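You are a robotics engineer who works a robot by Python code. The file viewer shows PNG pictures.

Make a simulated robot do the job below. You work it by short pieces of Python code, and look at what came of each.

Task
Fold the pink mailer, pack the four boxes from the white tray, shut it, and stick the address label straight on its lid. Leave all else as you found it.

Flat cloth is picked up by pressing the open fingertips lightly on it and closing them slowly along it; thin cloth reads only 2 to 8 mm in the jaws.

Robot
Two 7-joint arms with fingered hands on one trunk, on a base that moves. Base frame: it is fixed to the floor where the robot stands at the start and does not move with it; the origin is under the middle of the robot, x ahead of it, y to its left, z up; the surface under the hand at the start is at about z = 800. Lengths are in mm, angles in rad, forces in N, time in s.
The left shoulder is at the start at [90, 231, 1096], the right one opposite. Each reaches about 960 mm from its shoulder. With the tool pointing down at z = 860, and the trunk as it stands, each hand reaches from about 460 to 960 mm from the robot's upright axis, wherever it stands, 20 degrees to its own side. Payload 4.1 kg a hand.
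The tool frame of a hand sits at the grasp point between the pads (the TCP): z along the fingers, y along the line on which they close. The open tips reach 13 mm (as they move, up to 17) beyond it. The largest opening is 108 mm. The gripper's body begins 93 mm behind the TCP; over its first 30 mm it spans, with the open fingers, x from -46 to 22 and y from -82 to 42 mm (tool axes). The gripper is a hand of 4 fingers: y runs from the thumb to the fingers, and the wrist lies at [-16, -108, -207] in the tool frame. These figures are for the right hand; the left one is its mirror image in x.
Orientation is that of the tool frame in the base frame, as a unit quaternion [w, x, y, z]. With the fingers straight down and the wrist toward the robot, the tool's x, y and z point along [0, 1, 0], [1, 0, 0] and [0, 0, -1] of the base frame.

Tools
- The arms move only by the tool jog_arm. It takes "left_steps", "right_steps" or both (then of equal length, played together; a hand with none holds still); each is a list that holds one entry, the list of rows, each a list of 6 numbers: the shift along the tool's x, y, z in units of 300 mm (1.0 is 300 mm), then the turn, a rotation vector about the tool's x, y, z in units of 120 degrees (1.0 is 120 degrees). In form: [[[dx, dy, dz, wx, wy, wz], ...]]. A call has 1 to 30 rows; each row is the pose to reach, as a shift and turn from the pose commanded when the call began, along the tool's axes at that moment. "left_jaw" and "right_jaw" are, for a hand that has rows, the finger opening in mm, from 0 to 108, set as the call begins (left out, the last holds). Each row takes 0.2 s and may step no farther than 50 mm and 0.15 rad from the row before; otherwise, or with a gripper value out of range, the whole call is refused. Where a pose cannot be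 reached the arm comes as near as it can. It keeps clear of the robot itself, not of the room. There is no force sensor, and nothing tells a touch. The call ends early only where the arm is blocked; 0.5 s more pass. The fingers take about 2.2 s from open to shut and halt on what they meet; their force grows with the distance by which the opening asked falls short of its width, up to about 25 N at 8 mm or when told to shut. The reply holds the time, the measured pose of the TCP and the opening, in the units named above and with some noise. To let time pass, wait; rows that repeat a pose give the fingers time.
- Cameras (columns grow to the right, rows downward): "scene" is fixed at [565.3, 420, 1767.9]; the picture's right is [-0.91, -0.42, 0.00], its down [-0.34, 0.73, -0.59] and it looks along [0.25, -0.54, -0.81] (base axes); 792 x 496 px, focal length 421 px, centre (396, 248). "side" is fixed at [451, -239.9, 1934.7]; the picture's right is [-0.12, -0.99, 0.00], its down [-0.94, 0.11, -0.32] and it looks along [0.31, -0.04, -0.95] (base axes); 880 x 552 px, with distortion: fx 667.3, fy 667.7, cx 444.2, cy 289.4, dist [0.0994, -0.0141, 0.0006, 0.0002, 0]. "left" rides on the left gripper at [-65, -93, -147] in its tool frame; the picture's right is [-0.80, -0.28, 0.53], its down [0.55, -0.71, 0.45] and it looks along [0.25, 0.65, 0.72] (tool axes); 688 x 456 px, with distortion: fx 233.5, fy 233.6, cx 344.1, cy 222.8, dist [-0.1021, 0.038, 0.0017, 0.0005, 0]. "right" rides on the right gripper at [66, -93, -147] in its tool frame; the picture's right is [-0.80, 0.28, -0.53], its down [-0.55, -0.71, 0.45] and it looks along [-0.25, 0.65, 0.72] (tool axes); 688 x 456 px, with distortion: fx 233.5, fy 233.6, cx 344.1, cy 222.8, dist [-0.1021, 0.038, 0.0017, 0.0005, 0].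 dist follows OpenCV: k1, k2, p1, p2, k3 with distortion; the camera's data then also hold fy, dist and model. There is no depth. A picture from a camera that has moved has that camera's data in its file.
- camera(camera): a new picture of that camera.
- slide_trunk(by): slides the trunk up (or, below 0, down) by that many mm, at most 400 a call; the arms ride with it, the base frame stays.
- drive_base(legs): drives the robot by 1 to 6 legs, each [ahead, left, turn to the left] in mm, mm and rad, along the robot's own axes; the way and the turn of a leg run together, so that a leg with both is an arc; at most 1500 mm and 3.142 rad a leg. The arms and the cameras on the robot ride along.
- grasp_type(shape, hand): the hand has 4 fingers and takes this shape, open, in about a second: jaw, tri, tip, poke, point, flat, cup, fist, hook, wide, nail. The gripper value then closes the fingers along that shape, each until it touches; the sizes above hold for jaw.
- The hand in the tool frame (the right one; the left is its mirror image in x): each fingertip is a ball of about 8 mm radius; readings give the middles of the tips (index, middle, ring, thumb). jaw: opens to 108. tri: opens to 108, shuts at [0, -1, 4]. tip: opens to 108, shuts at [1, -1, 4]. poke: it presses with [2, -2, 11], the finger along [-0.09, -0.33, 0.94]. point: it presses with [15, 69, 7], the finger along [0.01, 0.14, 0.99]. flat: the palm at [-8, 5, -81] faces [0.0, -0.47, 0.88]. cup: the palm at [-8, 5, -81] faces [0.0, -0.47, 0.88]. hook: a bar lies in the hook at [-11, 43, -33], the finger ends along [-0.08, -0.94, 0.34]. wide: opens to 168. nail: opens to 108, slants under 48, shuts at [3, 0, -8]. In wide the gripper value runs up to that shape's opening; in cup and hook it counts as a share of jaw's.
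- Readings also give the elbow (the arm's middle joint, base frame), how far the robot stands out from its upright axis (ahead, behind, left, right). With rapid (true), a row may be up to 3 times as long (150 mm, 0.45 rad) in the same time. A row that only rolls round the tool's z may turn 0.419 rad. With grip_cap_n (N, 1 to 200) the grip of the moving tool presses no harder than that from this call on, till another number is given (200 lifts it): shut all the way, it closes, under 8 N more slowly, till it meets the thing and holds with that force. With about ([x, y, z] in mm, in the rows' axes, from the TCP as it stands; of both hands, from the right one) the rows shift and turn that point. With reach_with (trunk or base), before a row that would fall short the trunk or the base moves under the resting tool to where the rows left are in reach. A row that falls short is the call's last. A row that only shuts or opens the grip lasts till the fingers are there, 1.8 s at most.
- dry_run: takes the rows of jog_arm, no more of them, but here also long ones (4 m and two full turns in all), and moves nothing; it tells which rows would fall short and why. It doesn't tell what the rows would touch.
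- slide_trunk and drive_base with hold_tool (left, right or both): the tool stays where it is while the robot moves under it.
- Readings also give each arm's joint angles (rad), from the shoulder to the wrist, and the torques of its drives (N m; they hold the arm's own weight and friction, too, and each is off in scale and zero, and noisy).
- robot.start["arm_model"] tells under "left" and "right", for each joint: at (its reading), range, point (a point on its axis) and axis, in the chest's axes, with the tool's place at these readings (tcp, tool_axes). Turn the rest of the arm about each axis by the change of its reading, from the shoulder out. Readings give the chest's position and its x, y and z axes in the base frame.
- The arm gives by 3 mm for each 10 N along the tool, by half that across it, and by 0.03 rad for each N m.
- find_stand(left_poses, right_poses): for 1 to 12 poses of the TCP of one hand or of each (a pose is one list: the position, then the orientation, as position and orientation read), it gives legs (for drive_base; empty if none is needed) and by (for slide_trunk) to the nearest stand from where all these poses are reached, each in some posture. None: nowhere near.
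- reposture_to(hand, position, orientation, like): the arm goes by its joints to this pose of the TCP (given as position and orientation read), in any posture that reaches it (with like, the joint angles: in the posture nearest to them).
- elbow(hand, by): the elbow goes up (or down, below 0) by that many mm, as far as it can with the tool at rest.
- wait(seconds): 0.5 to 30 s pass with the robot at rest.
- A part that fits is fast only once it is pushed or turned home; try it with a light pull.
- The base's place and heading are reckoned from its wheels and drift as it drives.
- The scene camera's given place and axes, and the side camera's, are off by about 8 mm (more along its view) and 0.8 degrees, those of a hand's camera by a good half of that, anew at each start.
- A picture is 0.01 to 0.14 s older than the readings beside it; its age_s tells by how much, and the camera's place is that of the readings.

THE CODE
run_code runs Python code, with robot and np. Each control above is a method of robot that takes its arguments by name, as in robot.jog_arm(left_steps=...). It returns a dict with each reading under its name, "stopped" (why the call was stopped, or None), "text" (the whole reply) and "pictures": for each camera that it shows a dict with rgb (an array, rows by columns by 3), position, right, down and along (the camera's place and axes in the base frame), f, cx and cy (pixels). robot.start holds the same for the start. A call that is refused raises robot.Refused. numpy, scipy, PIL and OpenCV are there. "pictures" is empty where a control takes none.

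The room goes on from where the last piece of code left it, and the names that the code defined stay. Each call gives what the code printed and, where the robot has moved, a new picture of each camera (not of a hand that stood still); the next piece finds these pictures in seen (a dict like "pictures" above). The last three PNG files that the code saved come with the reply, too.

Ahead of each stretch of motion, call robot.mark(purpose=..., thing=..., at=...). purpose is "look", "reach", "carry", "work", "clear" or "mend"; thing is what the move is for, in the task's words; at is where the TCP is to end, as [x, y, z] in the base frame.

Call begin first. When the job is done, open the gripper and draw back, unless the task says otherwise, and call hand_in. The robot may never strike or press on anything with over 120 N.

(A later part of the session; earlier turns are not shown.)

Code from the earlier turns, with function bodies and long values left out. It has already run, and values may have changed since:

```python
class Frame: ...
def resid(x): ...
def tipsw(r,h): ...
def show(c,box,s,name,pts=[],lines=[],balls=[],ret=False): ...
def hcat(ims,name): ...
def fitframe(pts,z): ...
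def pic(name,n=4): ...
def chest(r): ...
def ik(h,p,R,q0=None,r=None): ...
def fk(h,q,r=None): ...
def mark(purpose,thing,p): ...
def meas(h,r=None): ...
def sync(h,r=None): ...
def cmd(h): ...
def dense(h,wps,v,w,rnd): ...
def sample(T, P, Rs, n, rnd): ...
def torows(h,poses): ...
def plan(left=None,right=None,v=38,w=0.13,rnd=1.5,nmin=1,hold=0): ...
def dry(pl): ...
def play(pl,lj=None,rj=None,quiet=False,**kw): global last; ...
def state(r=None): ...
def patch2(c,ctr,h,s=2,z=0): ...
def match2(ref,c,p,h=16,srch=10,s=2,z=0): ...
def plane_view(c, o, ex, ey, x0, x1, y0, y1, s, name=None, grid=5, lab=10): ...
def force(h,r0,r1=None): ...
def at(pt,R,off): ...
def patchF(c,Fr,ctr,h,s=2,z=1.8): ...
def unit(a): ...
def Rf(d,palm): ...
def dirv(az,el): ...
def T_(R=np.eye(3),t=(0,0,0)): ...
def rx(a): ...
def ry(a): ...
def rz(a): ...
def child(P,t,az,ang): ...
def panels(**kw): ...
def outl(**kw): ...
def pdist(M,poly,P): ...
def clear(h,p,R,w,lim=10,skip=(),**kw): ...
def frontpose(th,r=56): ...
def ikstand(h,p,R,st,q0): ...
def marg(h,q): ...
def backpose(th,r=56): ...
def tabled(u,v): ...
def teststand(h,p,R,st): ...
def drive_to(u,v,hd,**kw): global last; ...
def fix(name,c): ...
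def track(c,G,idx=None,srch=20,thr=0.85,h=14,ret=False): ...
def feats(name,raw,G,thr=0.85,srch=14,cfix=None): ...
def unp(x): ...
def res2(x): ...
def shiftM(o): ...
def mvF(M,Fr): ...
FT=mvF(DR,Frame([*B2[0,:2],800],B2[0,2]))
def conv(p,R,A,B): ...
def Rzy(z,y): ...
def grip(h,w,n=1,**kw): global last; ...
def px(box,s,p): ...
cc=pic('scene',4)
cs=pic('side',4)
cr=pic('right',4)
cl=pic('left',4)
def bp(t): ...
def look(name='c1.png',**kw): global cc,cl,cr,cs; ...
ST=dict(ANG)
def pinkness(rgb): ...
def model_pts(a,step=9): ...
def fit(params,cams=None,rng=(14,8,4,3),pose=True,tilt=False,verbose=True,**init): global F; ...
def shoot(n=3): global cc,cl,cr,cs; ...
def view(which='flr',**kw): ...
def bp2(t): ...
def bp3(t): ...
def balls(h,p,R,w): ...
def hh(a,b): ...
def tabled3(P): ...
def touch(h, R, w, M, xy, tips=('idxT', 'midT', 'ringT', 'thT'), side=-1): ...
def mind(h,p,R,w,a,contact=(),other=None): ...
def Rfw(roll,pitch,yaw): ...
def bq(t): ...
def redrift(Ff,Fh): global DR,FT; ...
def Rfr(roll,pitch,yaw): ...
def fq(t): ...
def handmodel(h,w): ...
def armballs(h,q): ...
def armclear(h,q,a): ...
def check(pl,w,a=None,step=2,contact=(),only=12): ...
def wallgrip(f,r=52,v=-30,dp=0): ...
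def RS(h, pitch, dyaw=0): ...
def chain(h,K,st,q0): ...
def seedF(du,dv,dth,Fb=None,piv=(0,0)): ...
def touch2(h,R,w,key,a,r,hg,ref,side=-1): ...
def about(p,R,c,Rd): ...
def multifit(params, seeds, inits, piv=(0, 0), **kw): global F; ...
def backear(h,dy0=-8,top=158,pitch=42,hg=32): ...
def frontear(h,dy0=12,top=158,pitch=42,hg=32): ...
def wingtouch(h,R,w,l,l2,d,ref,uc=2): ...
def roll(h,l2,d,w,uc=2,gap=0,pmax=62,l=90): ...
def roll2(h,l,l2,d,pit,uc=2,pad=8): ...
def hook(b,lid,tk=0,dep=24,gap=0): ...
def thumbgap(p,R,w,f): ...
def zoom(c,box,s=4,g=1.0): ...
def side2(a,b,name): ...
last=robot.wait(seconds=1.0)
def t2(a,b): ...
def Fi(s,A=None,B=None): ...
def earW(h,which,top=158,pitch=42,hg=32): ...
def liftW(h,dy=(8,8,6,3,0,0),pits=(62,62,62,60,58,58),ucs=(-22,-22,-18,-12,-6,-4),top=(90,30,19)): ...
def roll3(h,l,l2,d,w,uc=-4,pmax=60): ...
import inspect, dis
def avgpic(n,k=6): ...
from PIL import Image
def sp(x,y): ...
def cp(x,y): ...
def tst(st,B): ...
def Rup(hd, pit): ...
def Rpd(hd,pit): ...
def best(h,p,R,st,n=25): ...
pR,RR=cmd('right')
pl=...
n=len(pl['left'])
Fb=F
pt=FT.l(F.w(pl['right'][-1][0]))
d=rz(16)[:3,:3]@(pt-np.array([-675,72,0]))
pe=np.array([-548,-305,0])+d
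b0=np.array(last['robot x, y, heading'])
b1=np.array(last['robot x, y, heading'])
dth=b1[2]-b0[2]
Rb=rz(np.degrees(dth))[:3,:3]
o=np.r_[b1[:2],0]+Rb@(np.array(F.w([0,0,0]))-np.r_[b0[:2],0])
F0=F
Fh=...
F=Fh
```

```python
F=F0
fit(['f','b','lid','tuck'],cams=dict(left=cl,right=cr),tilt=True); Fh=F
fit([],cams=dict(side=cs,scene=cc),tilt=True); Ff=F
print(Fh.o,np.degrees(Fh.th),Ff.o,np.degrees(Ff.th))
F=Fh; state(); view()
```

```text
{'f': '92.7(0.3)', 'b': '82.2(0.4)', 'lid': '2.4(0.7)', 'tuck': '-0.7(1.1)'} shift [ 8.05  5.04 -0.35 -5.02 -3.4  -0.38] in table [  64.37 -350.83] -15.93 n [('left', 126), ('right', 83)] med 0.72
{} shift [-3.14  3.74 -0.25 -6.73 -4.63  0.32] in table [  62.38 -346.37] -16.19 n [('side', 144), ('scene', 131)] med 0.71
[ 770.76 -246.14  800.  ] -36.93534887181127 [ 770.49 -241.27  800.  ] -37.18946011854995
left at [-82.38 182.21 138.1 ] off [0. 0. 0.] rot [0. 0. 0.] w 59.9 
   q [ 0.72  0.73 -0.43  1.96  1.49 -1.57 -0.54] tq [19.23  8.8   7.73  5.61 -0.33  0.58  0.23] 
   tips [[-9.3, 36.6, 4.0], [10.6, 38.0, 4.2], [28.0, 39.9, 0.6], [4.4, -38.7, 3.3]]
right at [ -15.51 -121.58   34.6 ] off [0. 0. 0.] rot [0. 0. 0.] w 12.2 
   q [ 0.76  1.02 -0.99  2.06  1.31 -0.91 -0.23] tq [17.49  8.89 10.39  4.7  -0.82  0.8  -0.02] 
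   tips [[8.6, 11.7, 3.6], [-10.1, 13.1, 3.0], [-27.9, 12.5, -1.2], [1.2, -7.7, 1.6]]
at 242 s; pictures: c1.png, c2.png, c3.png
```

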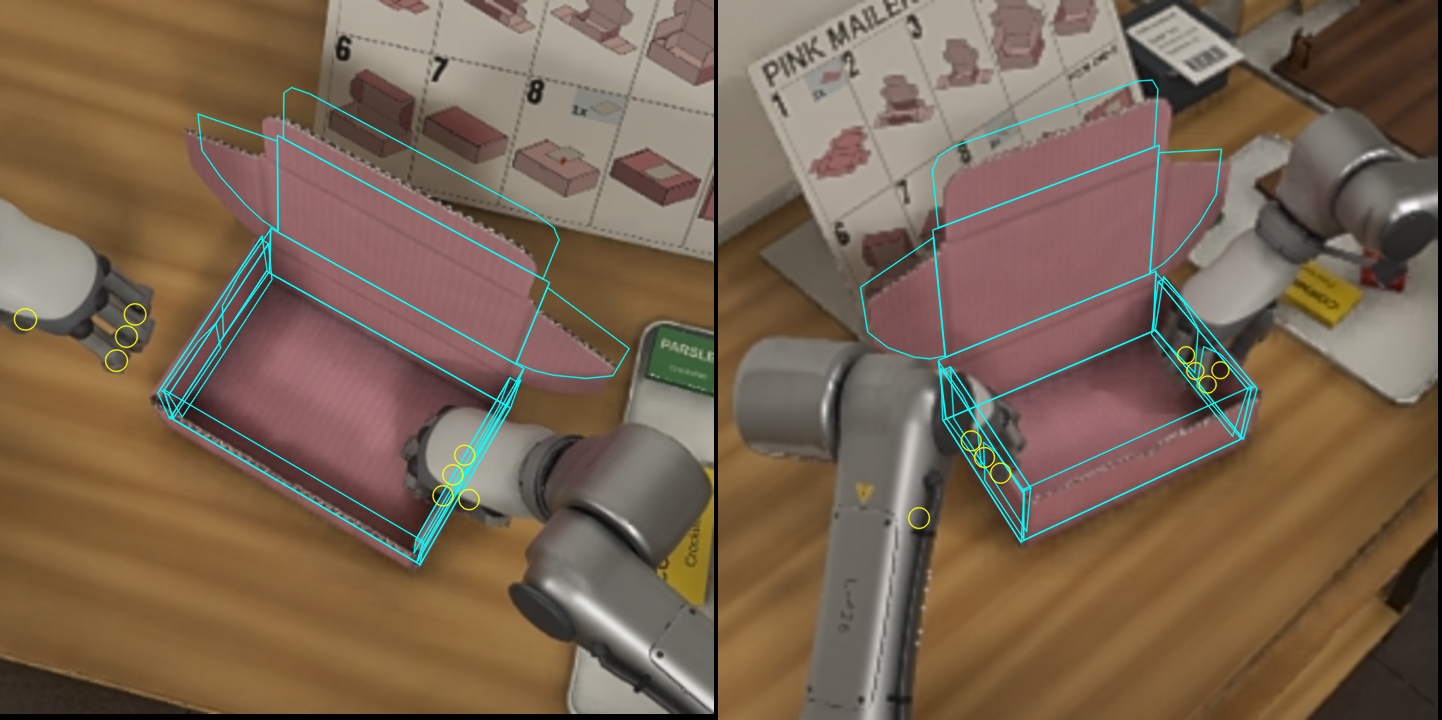

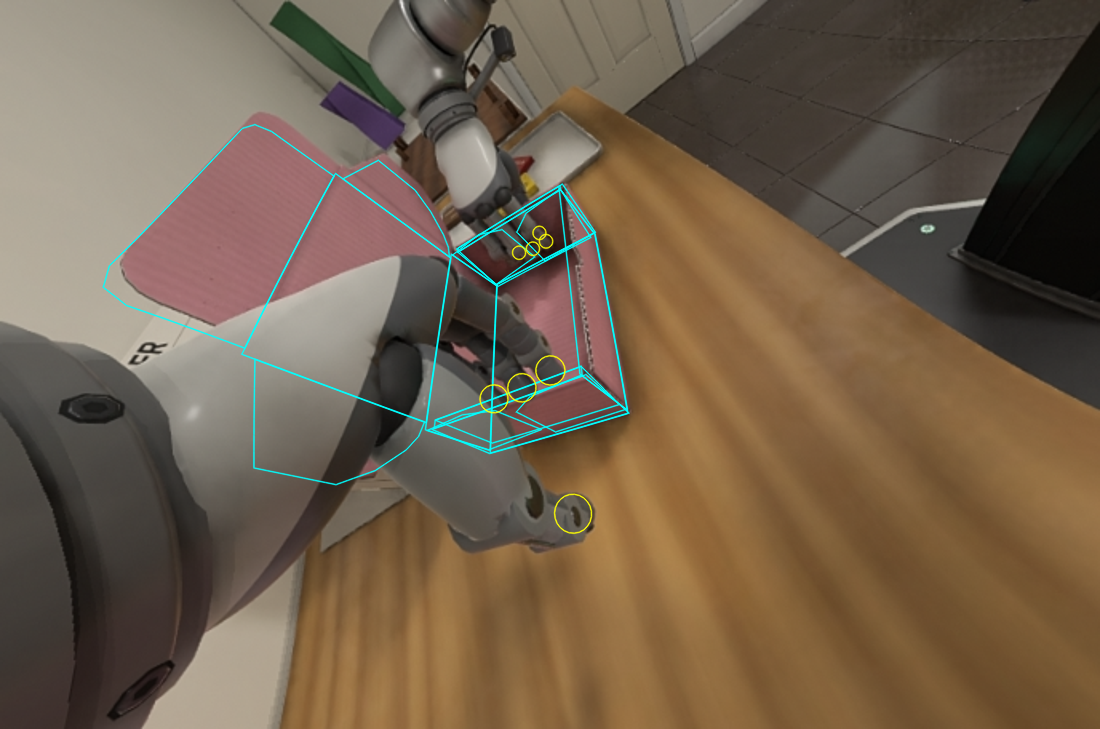

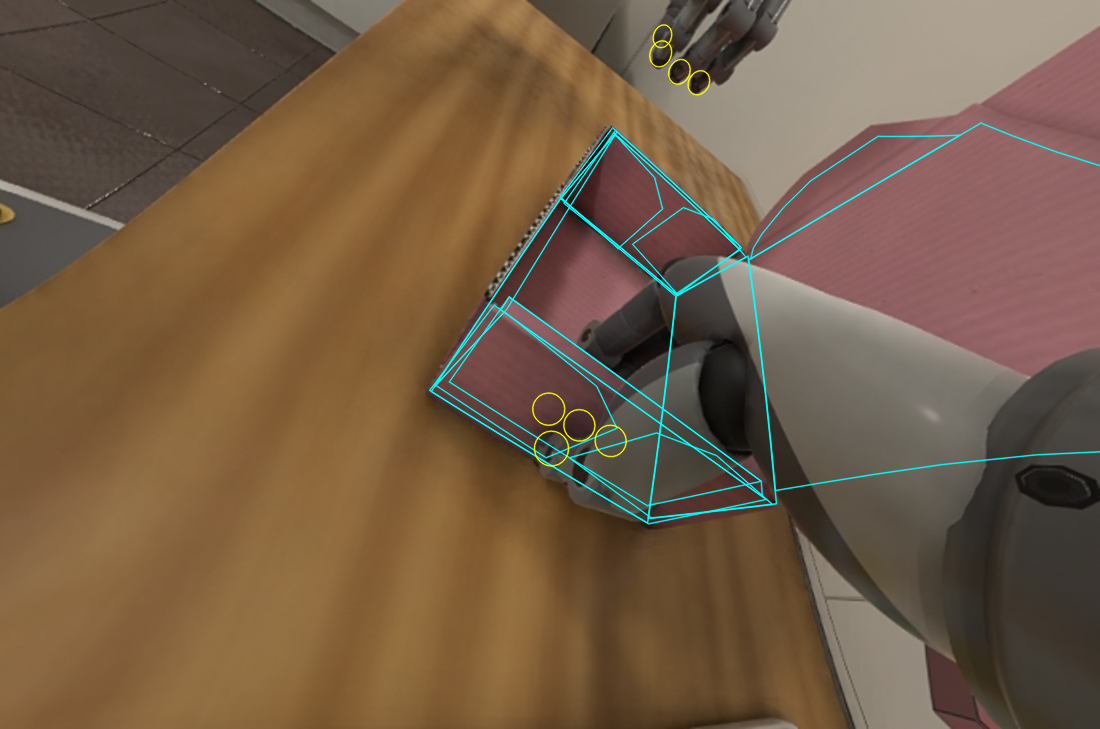

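```python
ST.update(f=89,b=87.3,lid=0.5,tuck=1.8)
F=F0
fit([],cams=dict(left=cl,right=cr)); Fh=F
fit([],cams=dict(side=cs,scene=cc)); Ff=F
F=Fh
pR,RR=cmd('right'); print(pR)
Fn=Frame(FT.w([70,-345,0]),FT.th)
pn,Rn=conv(np.array([pR[0],pR[1],29.5]),RS('right',0),Fn,F)
pm,Rm=conv(np.array([pR[0],pR[1],33.5]),RS('right',0),Fn,F)
pl=plan(right=[(pm,Rm),(pn,Rn,3)],v=12,w=0.06,rnd=0.6)
print(len(pl['right']),pn)
r=dry(pl); print(r['text'][:60])
print(conv(*cmd('left'),F,Fn)[0])
```

```text
{} shift [ 7.38  5.24 -0.35 -0.    0.   -0.  ] in table [  63.78 -350.45] -15.93 n [('left', 117), ('right', 74)] med 1.33
{} shift [-5.07  2.51 -0.15 -0.   -0.    0.  ] in table [  59.59 -346.65] -16.08 n [('side', 153), ('scene', 122)] med 0.71
[ -14.84 -121.77   34.6 ]
7 [  23.64 -114.22   29.5 ]
rows 7 every row is in reach
right fingertips at the last pose, as now bent (base frame): [[717.0, -337.0, 824.0], [734.0, -342.0, 825.0], [751.0, -349.0, 829.0], [716.0, -358.0, 827.0]]
every row is in reach
right fingertips at the last pose, as 
[-34.82 191.99 138.1 ]
at 242 s; pictures: scene, side
```

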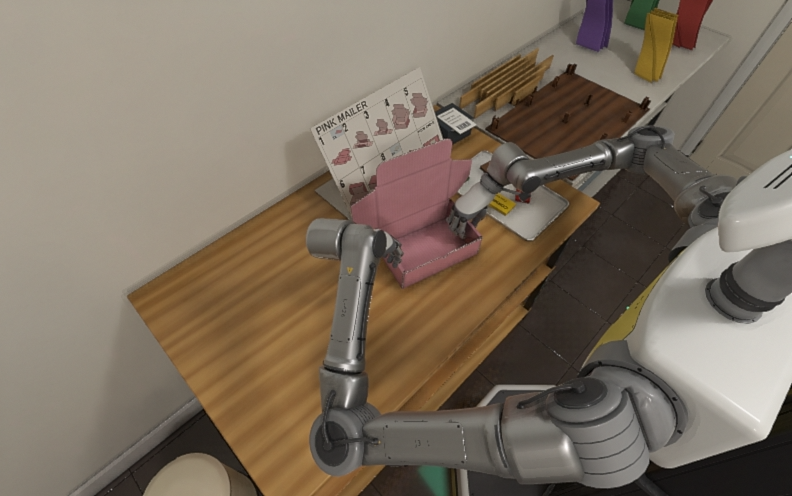

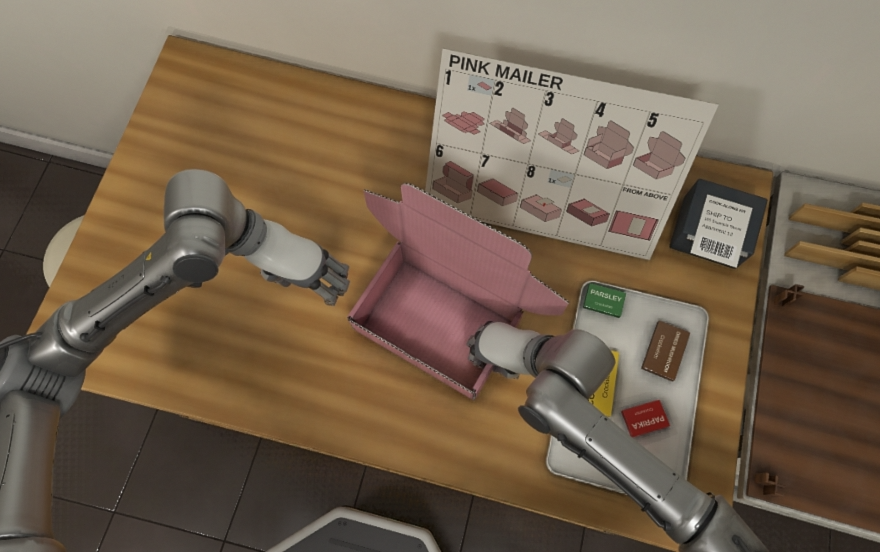

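```python
mark('carry','pink mailer',pn)
play(pl,quiet=True)
F=Fn
state()
p0,R0=cmd('right')
mark('clear','pink mailer right wall',p0+[0,0,30])
play({'right':[(p0,R0),(p0,R0),(p0+[0,0,3],R0),(p0+[0,2,14],R0),(p0+[0,3,30],R0)]},rj=78,quiet=True)
shoot(); multifit(['f','b','lid','tuck','r','r2'],[(0,0,0),(0,0,-4),(0,0,4)],[dict(r=90,r2=179)]); state(); view()
```

```text
left at [-35.19 192.39 138.  ] off [-0.37  0.4  -0.1 ] rot [-0.11 -0.02  0.02] w 59.9 
   q [ 0.72  0.73 -0.43  1.96  1.49 -1.57 -0.54] tq [20.21  8.02  7.39  5.45 -0.3   0.55  0.2 ] 
   tips [[-9.3, 36.6, 4.0], [10.6, 38.0, 4.2], [28.0, 39.9, 0.6], [4.4, -38.7, 3.3]]
right at [ -14.99 -120.56   30.9 ] off [-0.14  1.21  1.4 ] rot [ 0.15 -0.2  -0.2 ] w 12.3 
   q [ 0.88  0.93 -0.98  1.81  1.63 -1.03 -0.71] tq [18.03  8.49  8.33  2.84 -0.8   0.27 -0.11] 
   tips [[9.3, 12.3, 3.5], [-9.4, 12.3, 2.1], [-27.3, 12.3, -2.1], [1.2, -7.7, 1.6]]
{'f': '87.4(0.2)', 'b': '85.3(0.3)', 'lid': '2.3(0.4)', 'tuck': '3.8(0.4)', 'r': '90.9(0.4)', 'r2': '178.0(0.3)'} shift [-3.01 -0.07 -5.23 -0.    0.    0.  ] in table [  67.   -345.28] -1.23 n [('side', 157), ('scene', 128), ('left', 102), ('right', 100)] med 0.7
left at [-35.93 191.77 137.9 ] off [ 0.02  0.22 -0.2 ] rot [-0.11 -0.02  0.02] w 59.9 
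   q [ 0.72  0.73 -0.43  1.96  1.49 -1.57 -0.54] tq [19.8   8.41  7.73  5.27 -0.34  0.54  0.23] 
   tips [[-9.3, 36.6, 4.0], [10.6, 38.0, 4.2], [28.0, 39.9, 0.6], [4.4, -38.7, 3.3]]
right at [  -9.61 -119.19   58.8 ] off [-0.32 -0.47 -0.7 ] rot [-0.09 -0.14 -0.2 ] w 76.4 
   q [ 0.91  0.95 -0.96  1.84  1.65 -1.06 -0.67] tq [20.63  8.09 10.47  3.52 -0.38  0.57 -0.05] 
   tips [[9.4, 47.7, 4.3], [-9.4, 46.7, 4.2], [-28.4, 47.5, 0.1], [-4.4, -46.5, 2.5]]
at 247 s; pictures: scene, right, side, c1.png, c2.png, c3.png
```

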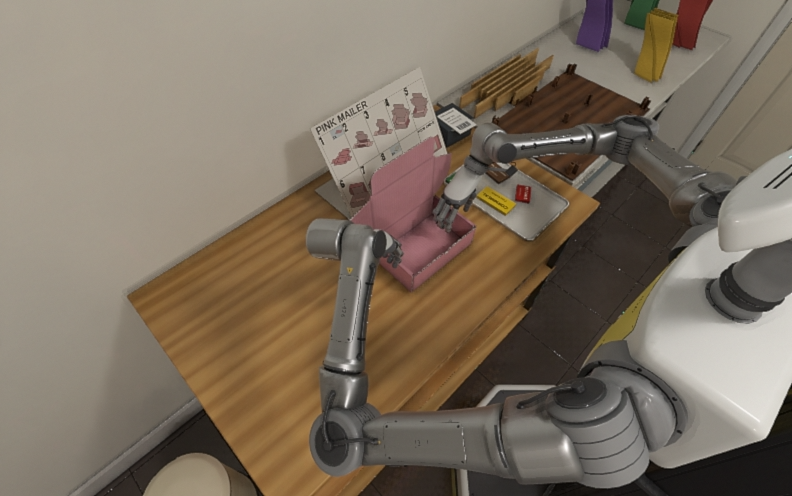

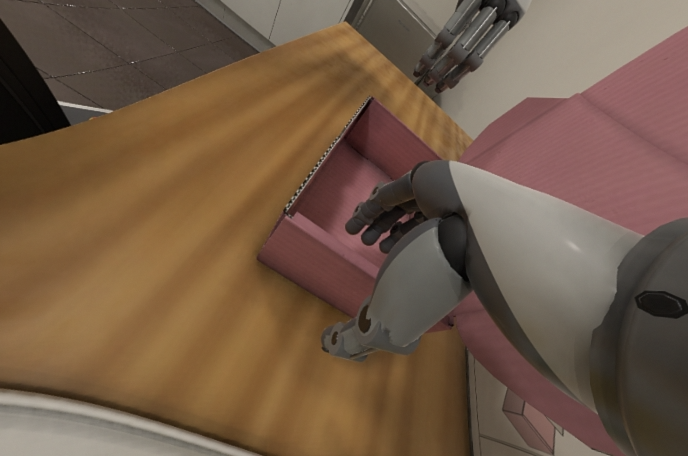

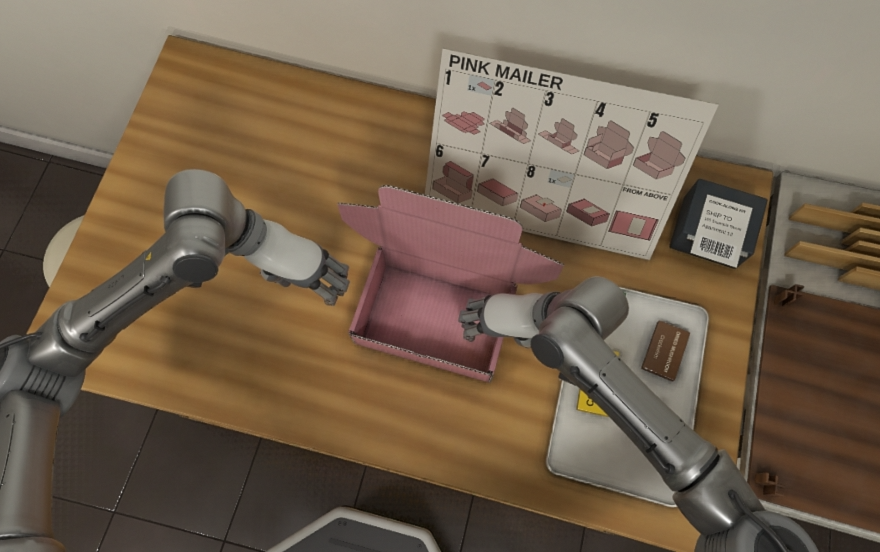

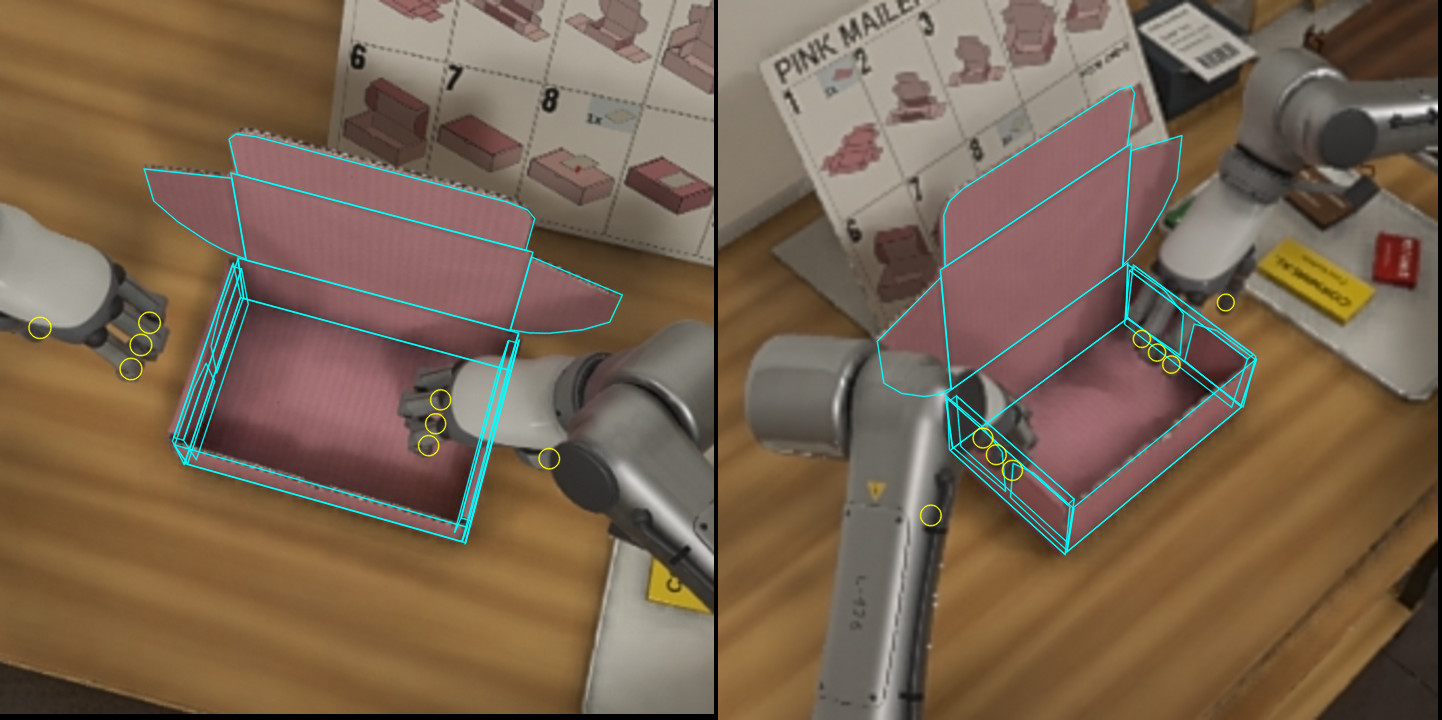

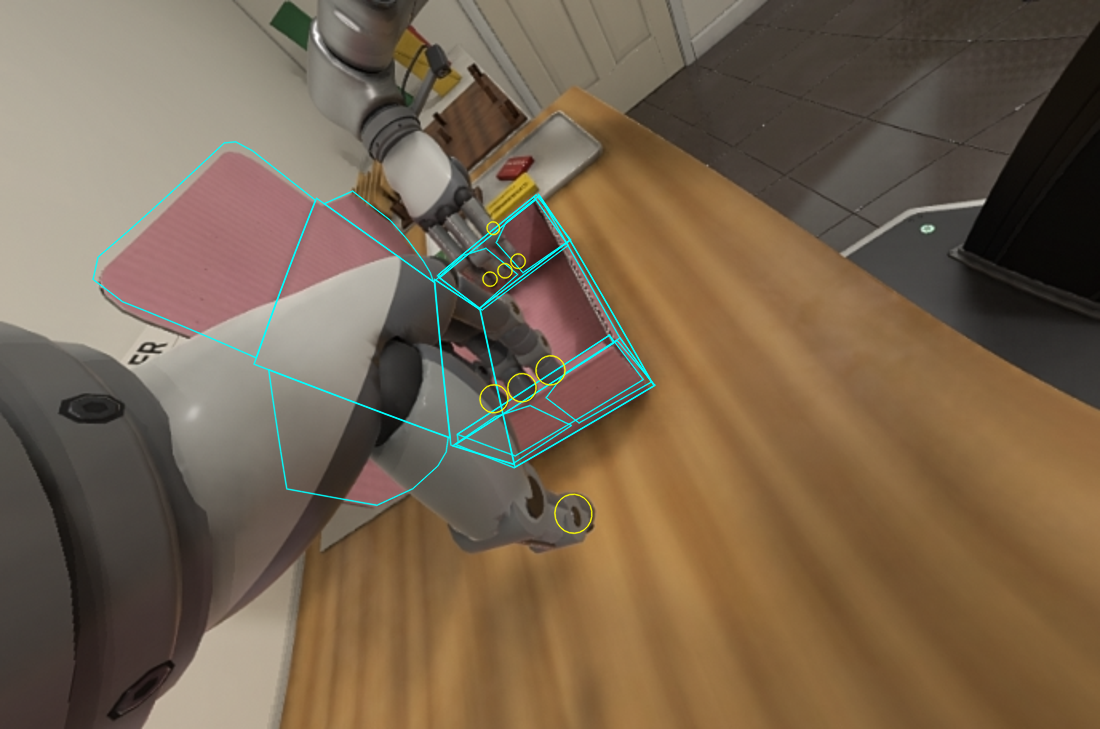

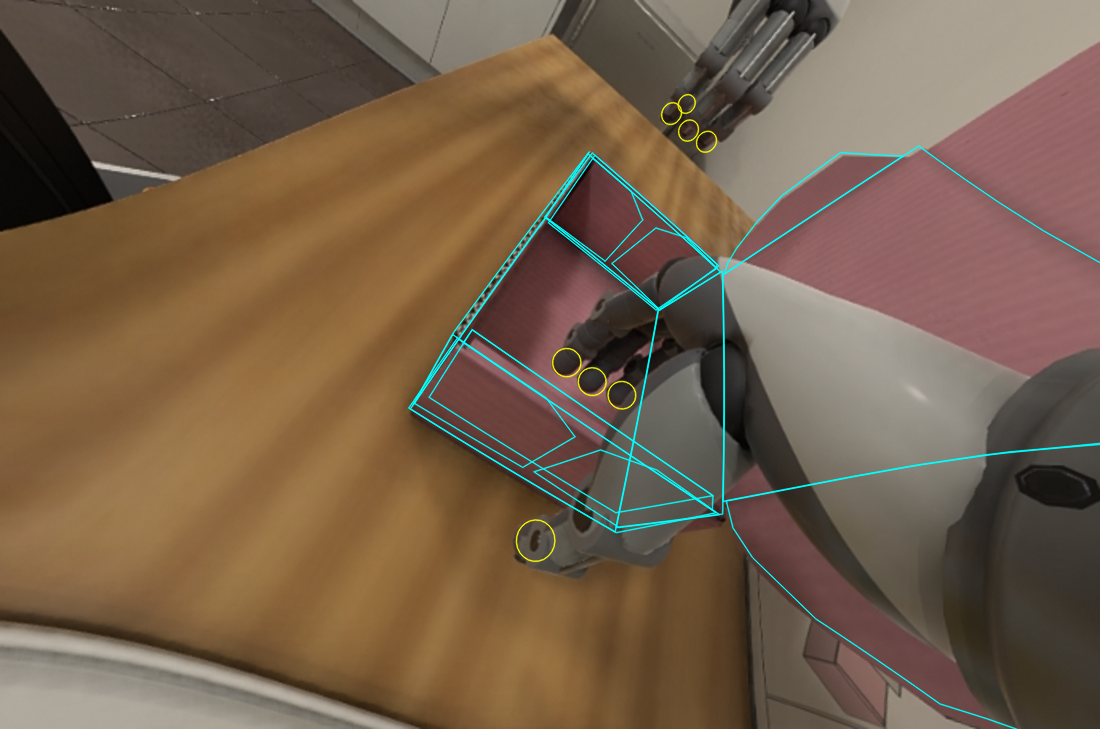

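```python
F1=F
fit(['f','b','lid','tuck'],cams=dict(left=cl,right=cr),r=90.5,r2=179.5); Fh=F
fit(['f','b','lid','tuck'],cams=dict(side=cs,scene=cc)); Ff=F
fit([],cams=dict(side=cs)); 
fit([],cams=dict(scene=cc)); 
F=Fh; fit([],cams=dict(left=cl)); F=Fh; fit([],cams=dict(right=cr)); F=Fh
print(ST)
```

```text
{'f': '89.3(0.2)', 'b': '84.3(0.4)', 'lid': '4.0(0.7)', 'tuck': '-1.4(0.9)'} shift [ 3.24 -1.93  0.45 -0.    0.    0.  ] in table [  70.19 -347.29] -0.78 n [('left', 102), ('right', 87)] med 0.76
{'f': '84.4(0.4)', 'b': '86.7(0.4)', 'lid': '1.4(0.6)', 'tuck': '3.2(0.5)'} shift [-0.68  4.98 -0.95 -0.    0.    0.  ] in table [  69.58 -342.3 ] -1.72 n [('side', 156), ('scene', 126)] med 0.63
{} shift [ 0.13 -0.07 -0.12 -0.    0.    0.  ] in table [  69.71 -342.38] -1.84 n [('side', 158)] med 0.64
{} shift [-0.87  0.71  0.71 -0.   -0.   -0.  ] in table [  68.87 -341.64] -1.13 n [('scene', 127)] med 0.67
{} shift [ 4.78  0.37 -0.28 -0.    0.   -0.  ] in table [  74.98 -346.98] -1.06 n [('left', 109)] med 0.83
{} shift [ 4.5  -2.11  0.23  0.    0.    0.  ] in table [  74.66 -349.46] -0.55 n [('right', 94)] med 1.09
{'f': np.float64(84.42486830117495), 'b': np.float64(86.69350856120352), 'fl': 90, 'fr': 90, 'bl': 90, 'br': 90, 'lid': np.float64(1.406400252865845), 'tuck': np.float64(3.22279256830016), 'dl': 0, 'dr': 0, 'l': np.float64(90.54198862316314), 'r': 90.5, 'l2': np.float64(179.343394074007), 'r2': 179.5}
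at 247 s; pictures: none, as the robot has not moved
```

```python
ST.update(f=88.5,b=86.5,lid=1.4,tuck=2.0)
F=Fh; fit([],cams=dict(left=cl,right=cr)); Fh=F
fit([],cams=dict(side=cs,scene=cc)); Ff=F
# shift only, about the box centre, plus half of the turn
Fh2=Frame(Fh.o,Ff.th+0.5*(Fh.th-Ff.th))
redrift(Ff,Fh2); F=Fh
shoot(); fit(['f','b','lid','tuck']); view()
```

```text
{} shift [ 1.57  0.51 -0.02 -0.    0.01  0.  ] in table [  71.77 -346.8 ] -0.8 n [('left', 101), ('right', 78)] med 0.83
{} shift [-4.56  4.64 -0.75 -0.   -0.    0.  ] in table [  67.27 -342.1 ] -1.55 n [('side', 152), ('scene', 124)] med 0.75
{'f': '87.8(0.2)', 'b': '84.4(0.3)', 'lid': '3.4(0.4)', 'tuck': '3.0(0.4)'} shift [-1.69 -0.17 -0.35 -0.    0.    0.  ] in table [  65.58 -342.24] -1.52 n [('side', 157), ('scene', 125), ('left', 102), ('right', 98)] med 0.7
at 247 s; pictures: c1.png, c2.png, c3.png
```

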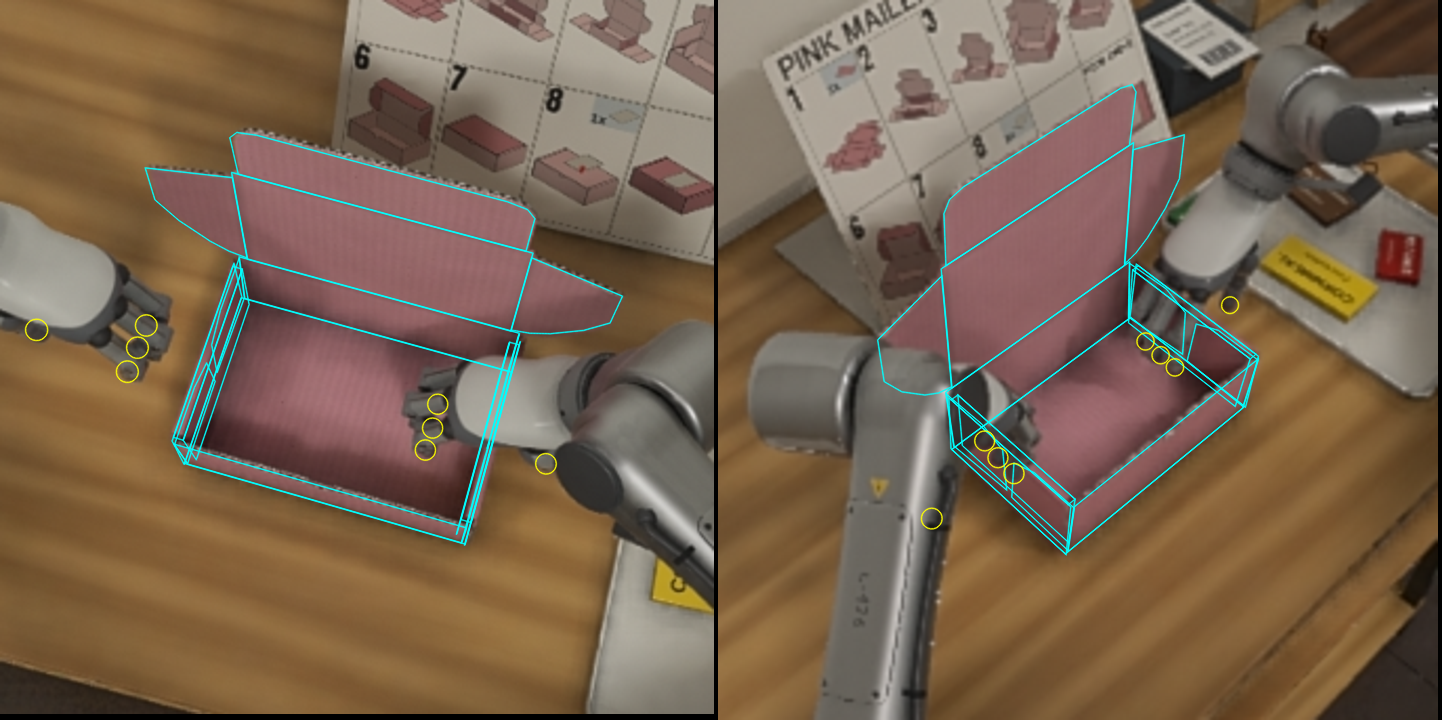

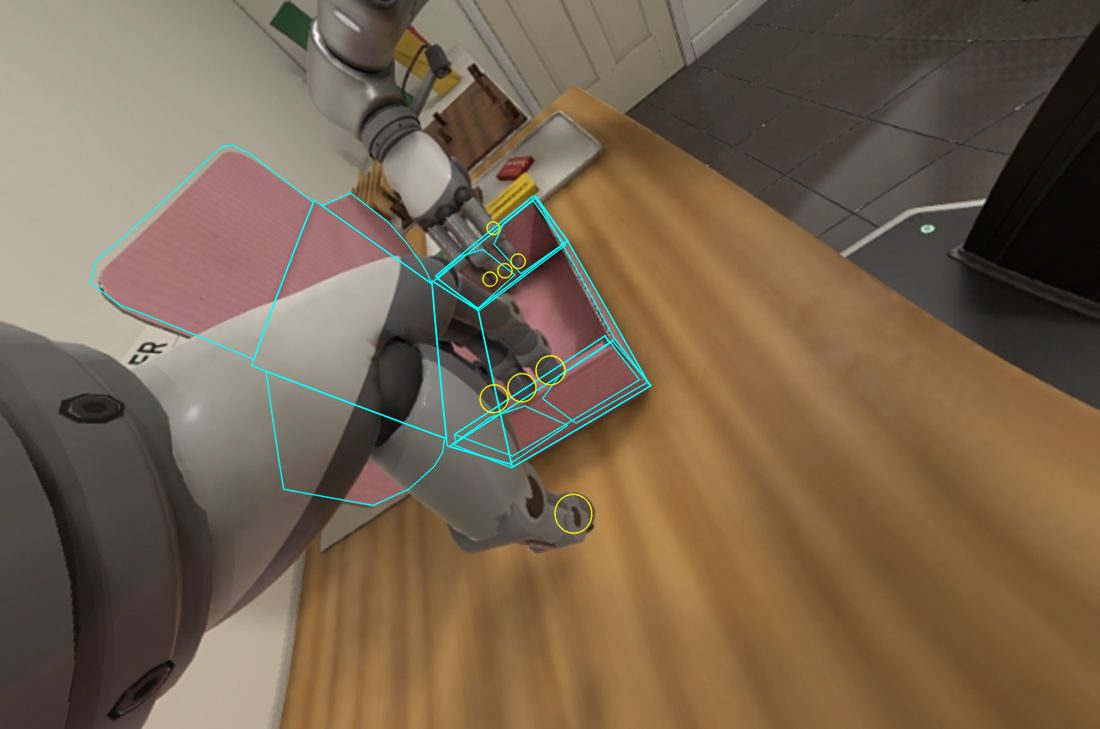

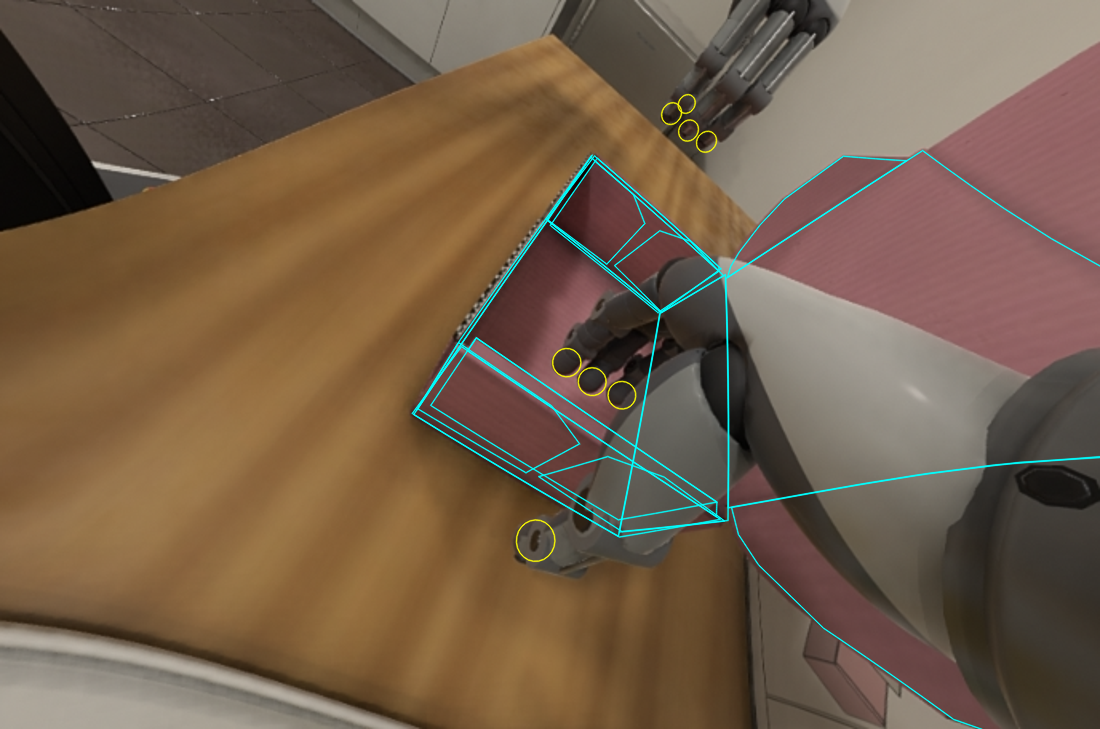

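```python
def T2F(p,R): return conv(np.array(p,float),R,FT,F)
def F2T(p,R): return conv(np.array(p,float),R,F,FT)
p0,R0=cmd('right')
ph,Rh=T2F([34,-638,55],RS('right',0,2.6))
pl=plan(right=[(p0+[0,0,46],R0),(np.array([-18,-200,112.]),R0),(ph+[0,5,35],Rh),(ph,Rh)],v=36)
check(pl,{'left':60,'right':78},step=1,only=15)
r=dry(pl); print(r['text'][:40])
if 'short' not in r['text']:
    mark('reach','cornmeal box',T2F([34,-638,14],R0)[0])
    play(pl,quiet=True); state(); shoot()
    Image.fromarray(cr['rgb']).resize((1376,912),Image.BICUBIC).save('z1.png')
```

```text
rows 9 every row is in reach
right fingertips at the last pose, as now bent (base frame): [[654.0, -463.0, 850.0], [670.0, -470.0, 850.0], [688.0, -478.0, 854.0], [629.0, -555.0, 852.0]]
every row is in reach
right fingertips a
left at [-38.7 192.7 138. ] off [ 0.1 -0.5 -0.1] rot [0. 0. 0.] w 59.9 
   q [ 0.73  0.73 -0.43  1.96  1.5  -1.57 -0.54] tq [19.51  8.85  7.68  5.83 -0.33  0.54  0.28] 
   tips [[-9.3, 36.6, 4.0], [10.6, 38.0, 4.2], [28.0, 39.9, 0.6], [4.4, -38.7, 3.3]]
right at [ -22.72 -297.13   53.  ] off [ 0.99 -0.64 -2.  ] rot [0.07 0.25 0.05] w 76.4 
   q [ 0.76  1.21 -0.83  1.72  1.92 -1.14 -1.06] tq [17.79 13.47 10.47  3.49 -0.23  0.49  0.03] 
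   tips [[9.4, 47.7, 4.3], [-9.4, 46.7, 4.2], [-28.4, 47.5, 0.1], [-4.4, -46.5, 2.5]]
at 250 s; pictures: scene, right, side, z1.png
```

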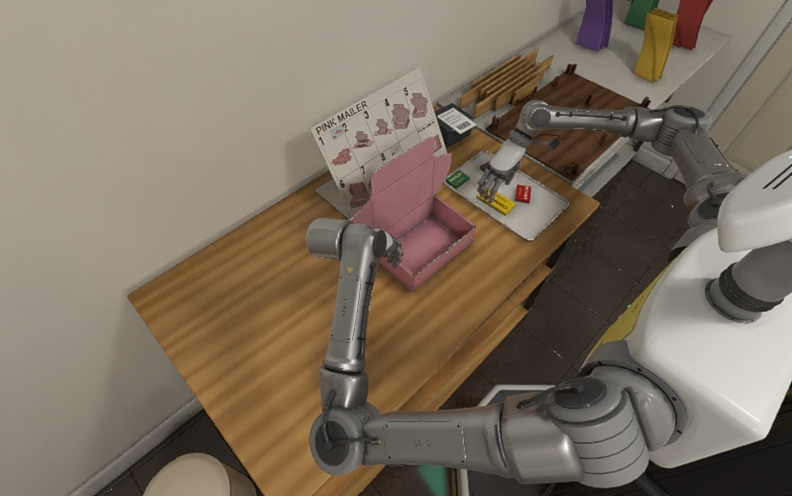

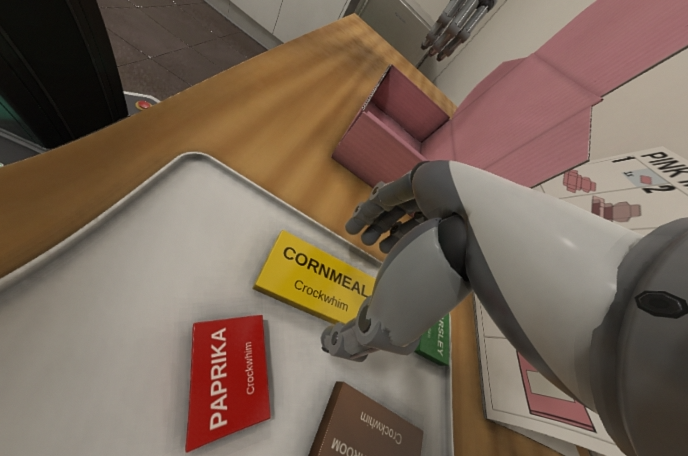

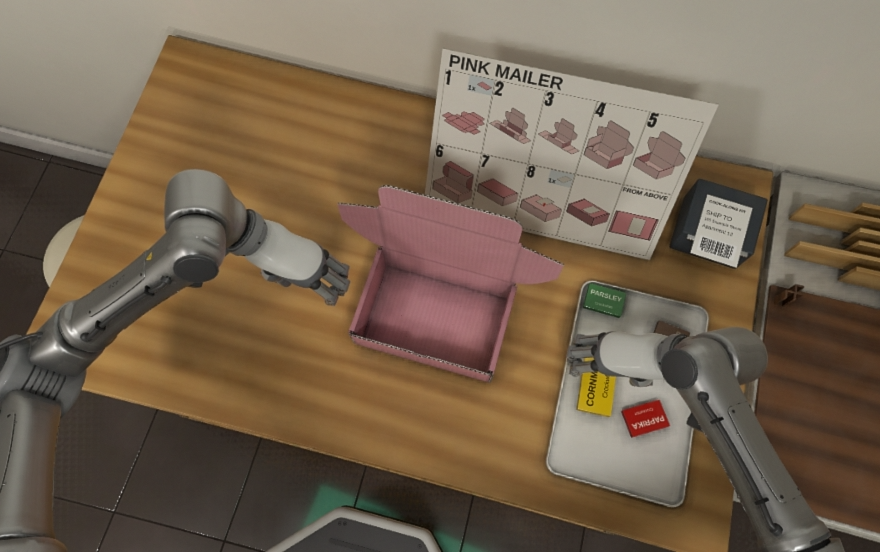

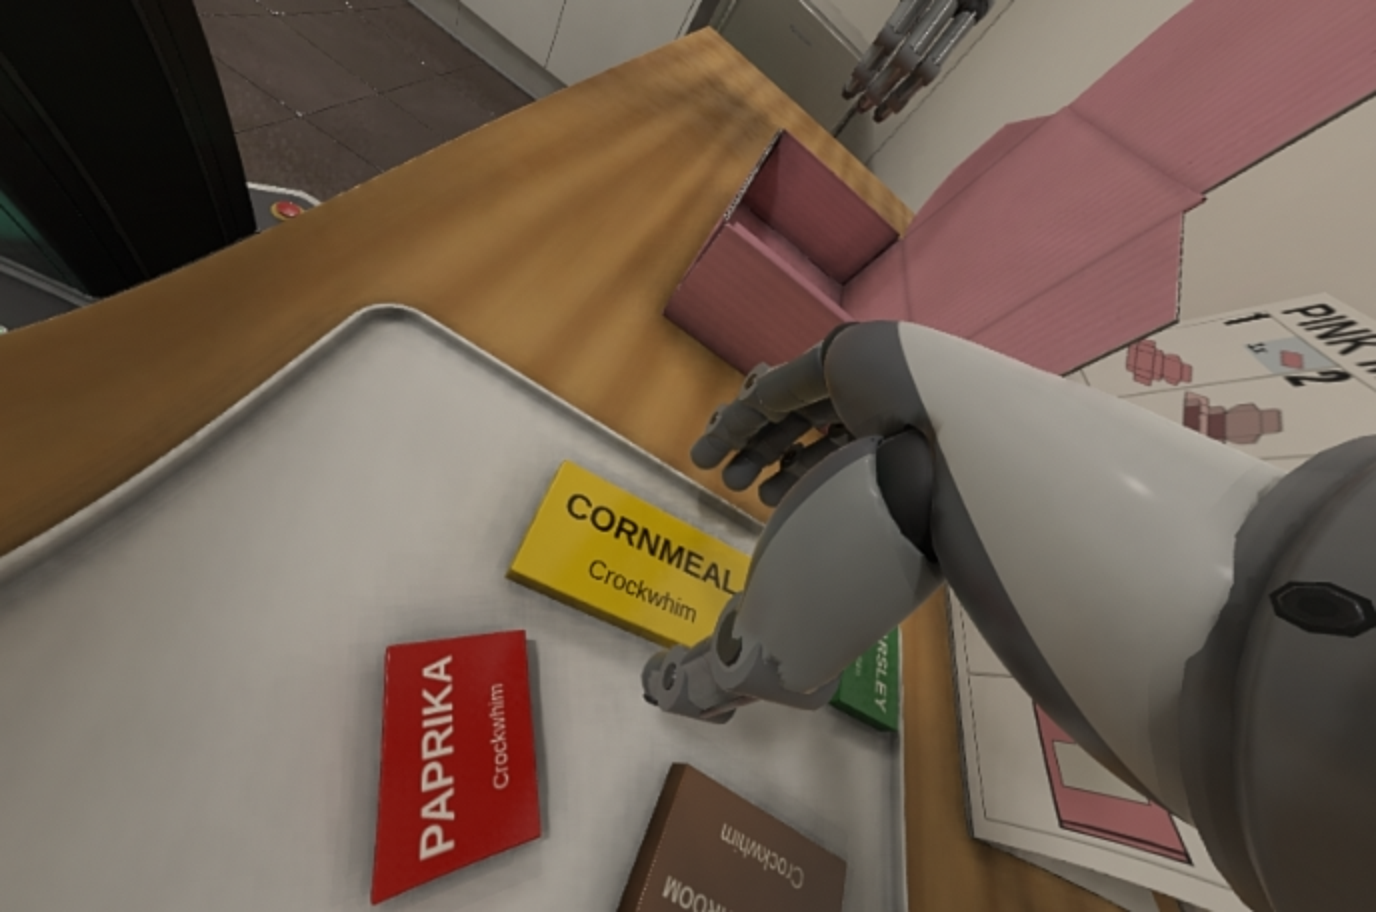

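```python
Ar=avgpic('right',6); As2=pic('side'); Ac2=pic('scene')
Image.fromarray(Ar['rgb']).crop((170,210,390,456)).resize((220*5,246*5),Image.BICUBIC).save('z1.png')
im=np.clip(Ar['rgb'].astype(float)*1.6,0,255).astype(np.uint8)
Image.fromarray(im).crop((300,300,480,456)).resize((180*7,156*7),Image.BICUBIC).save('z2.png')
```

```text
at 250 s; pictures: z1.png, z2.png
```

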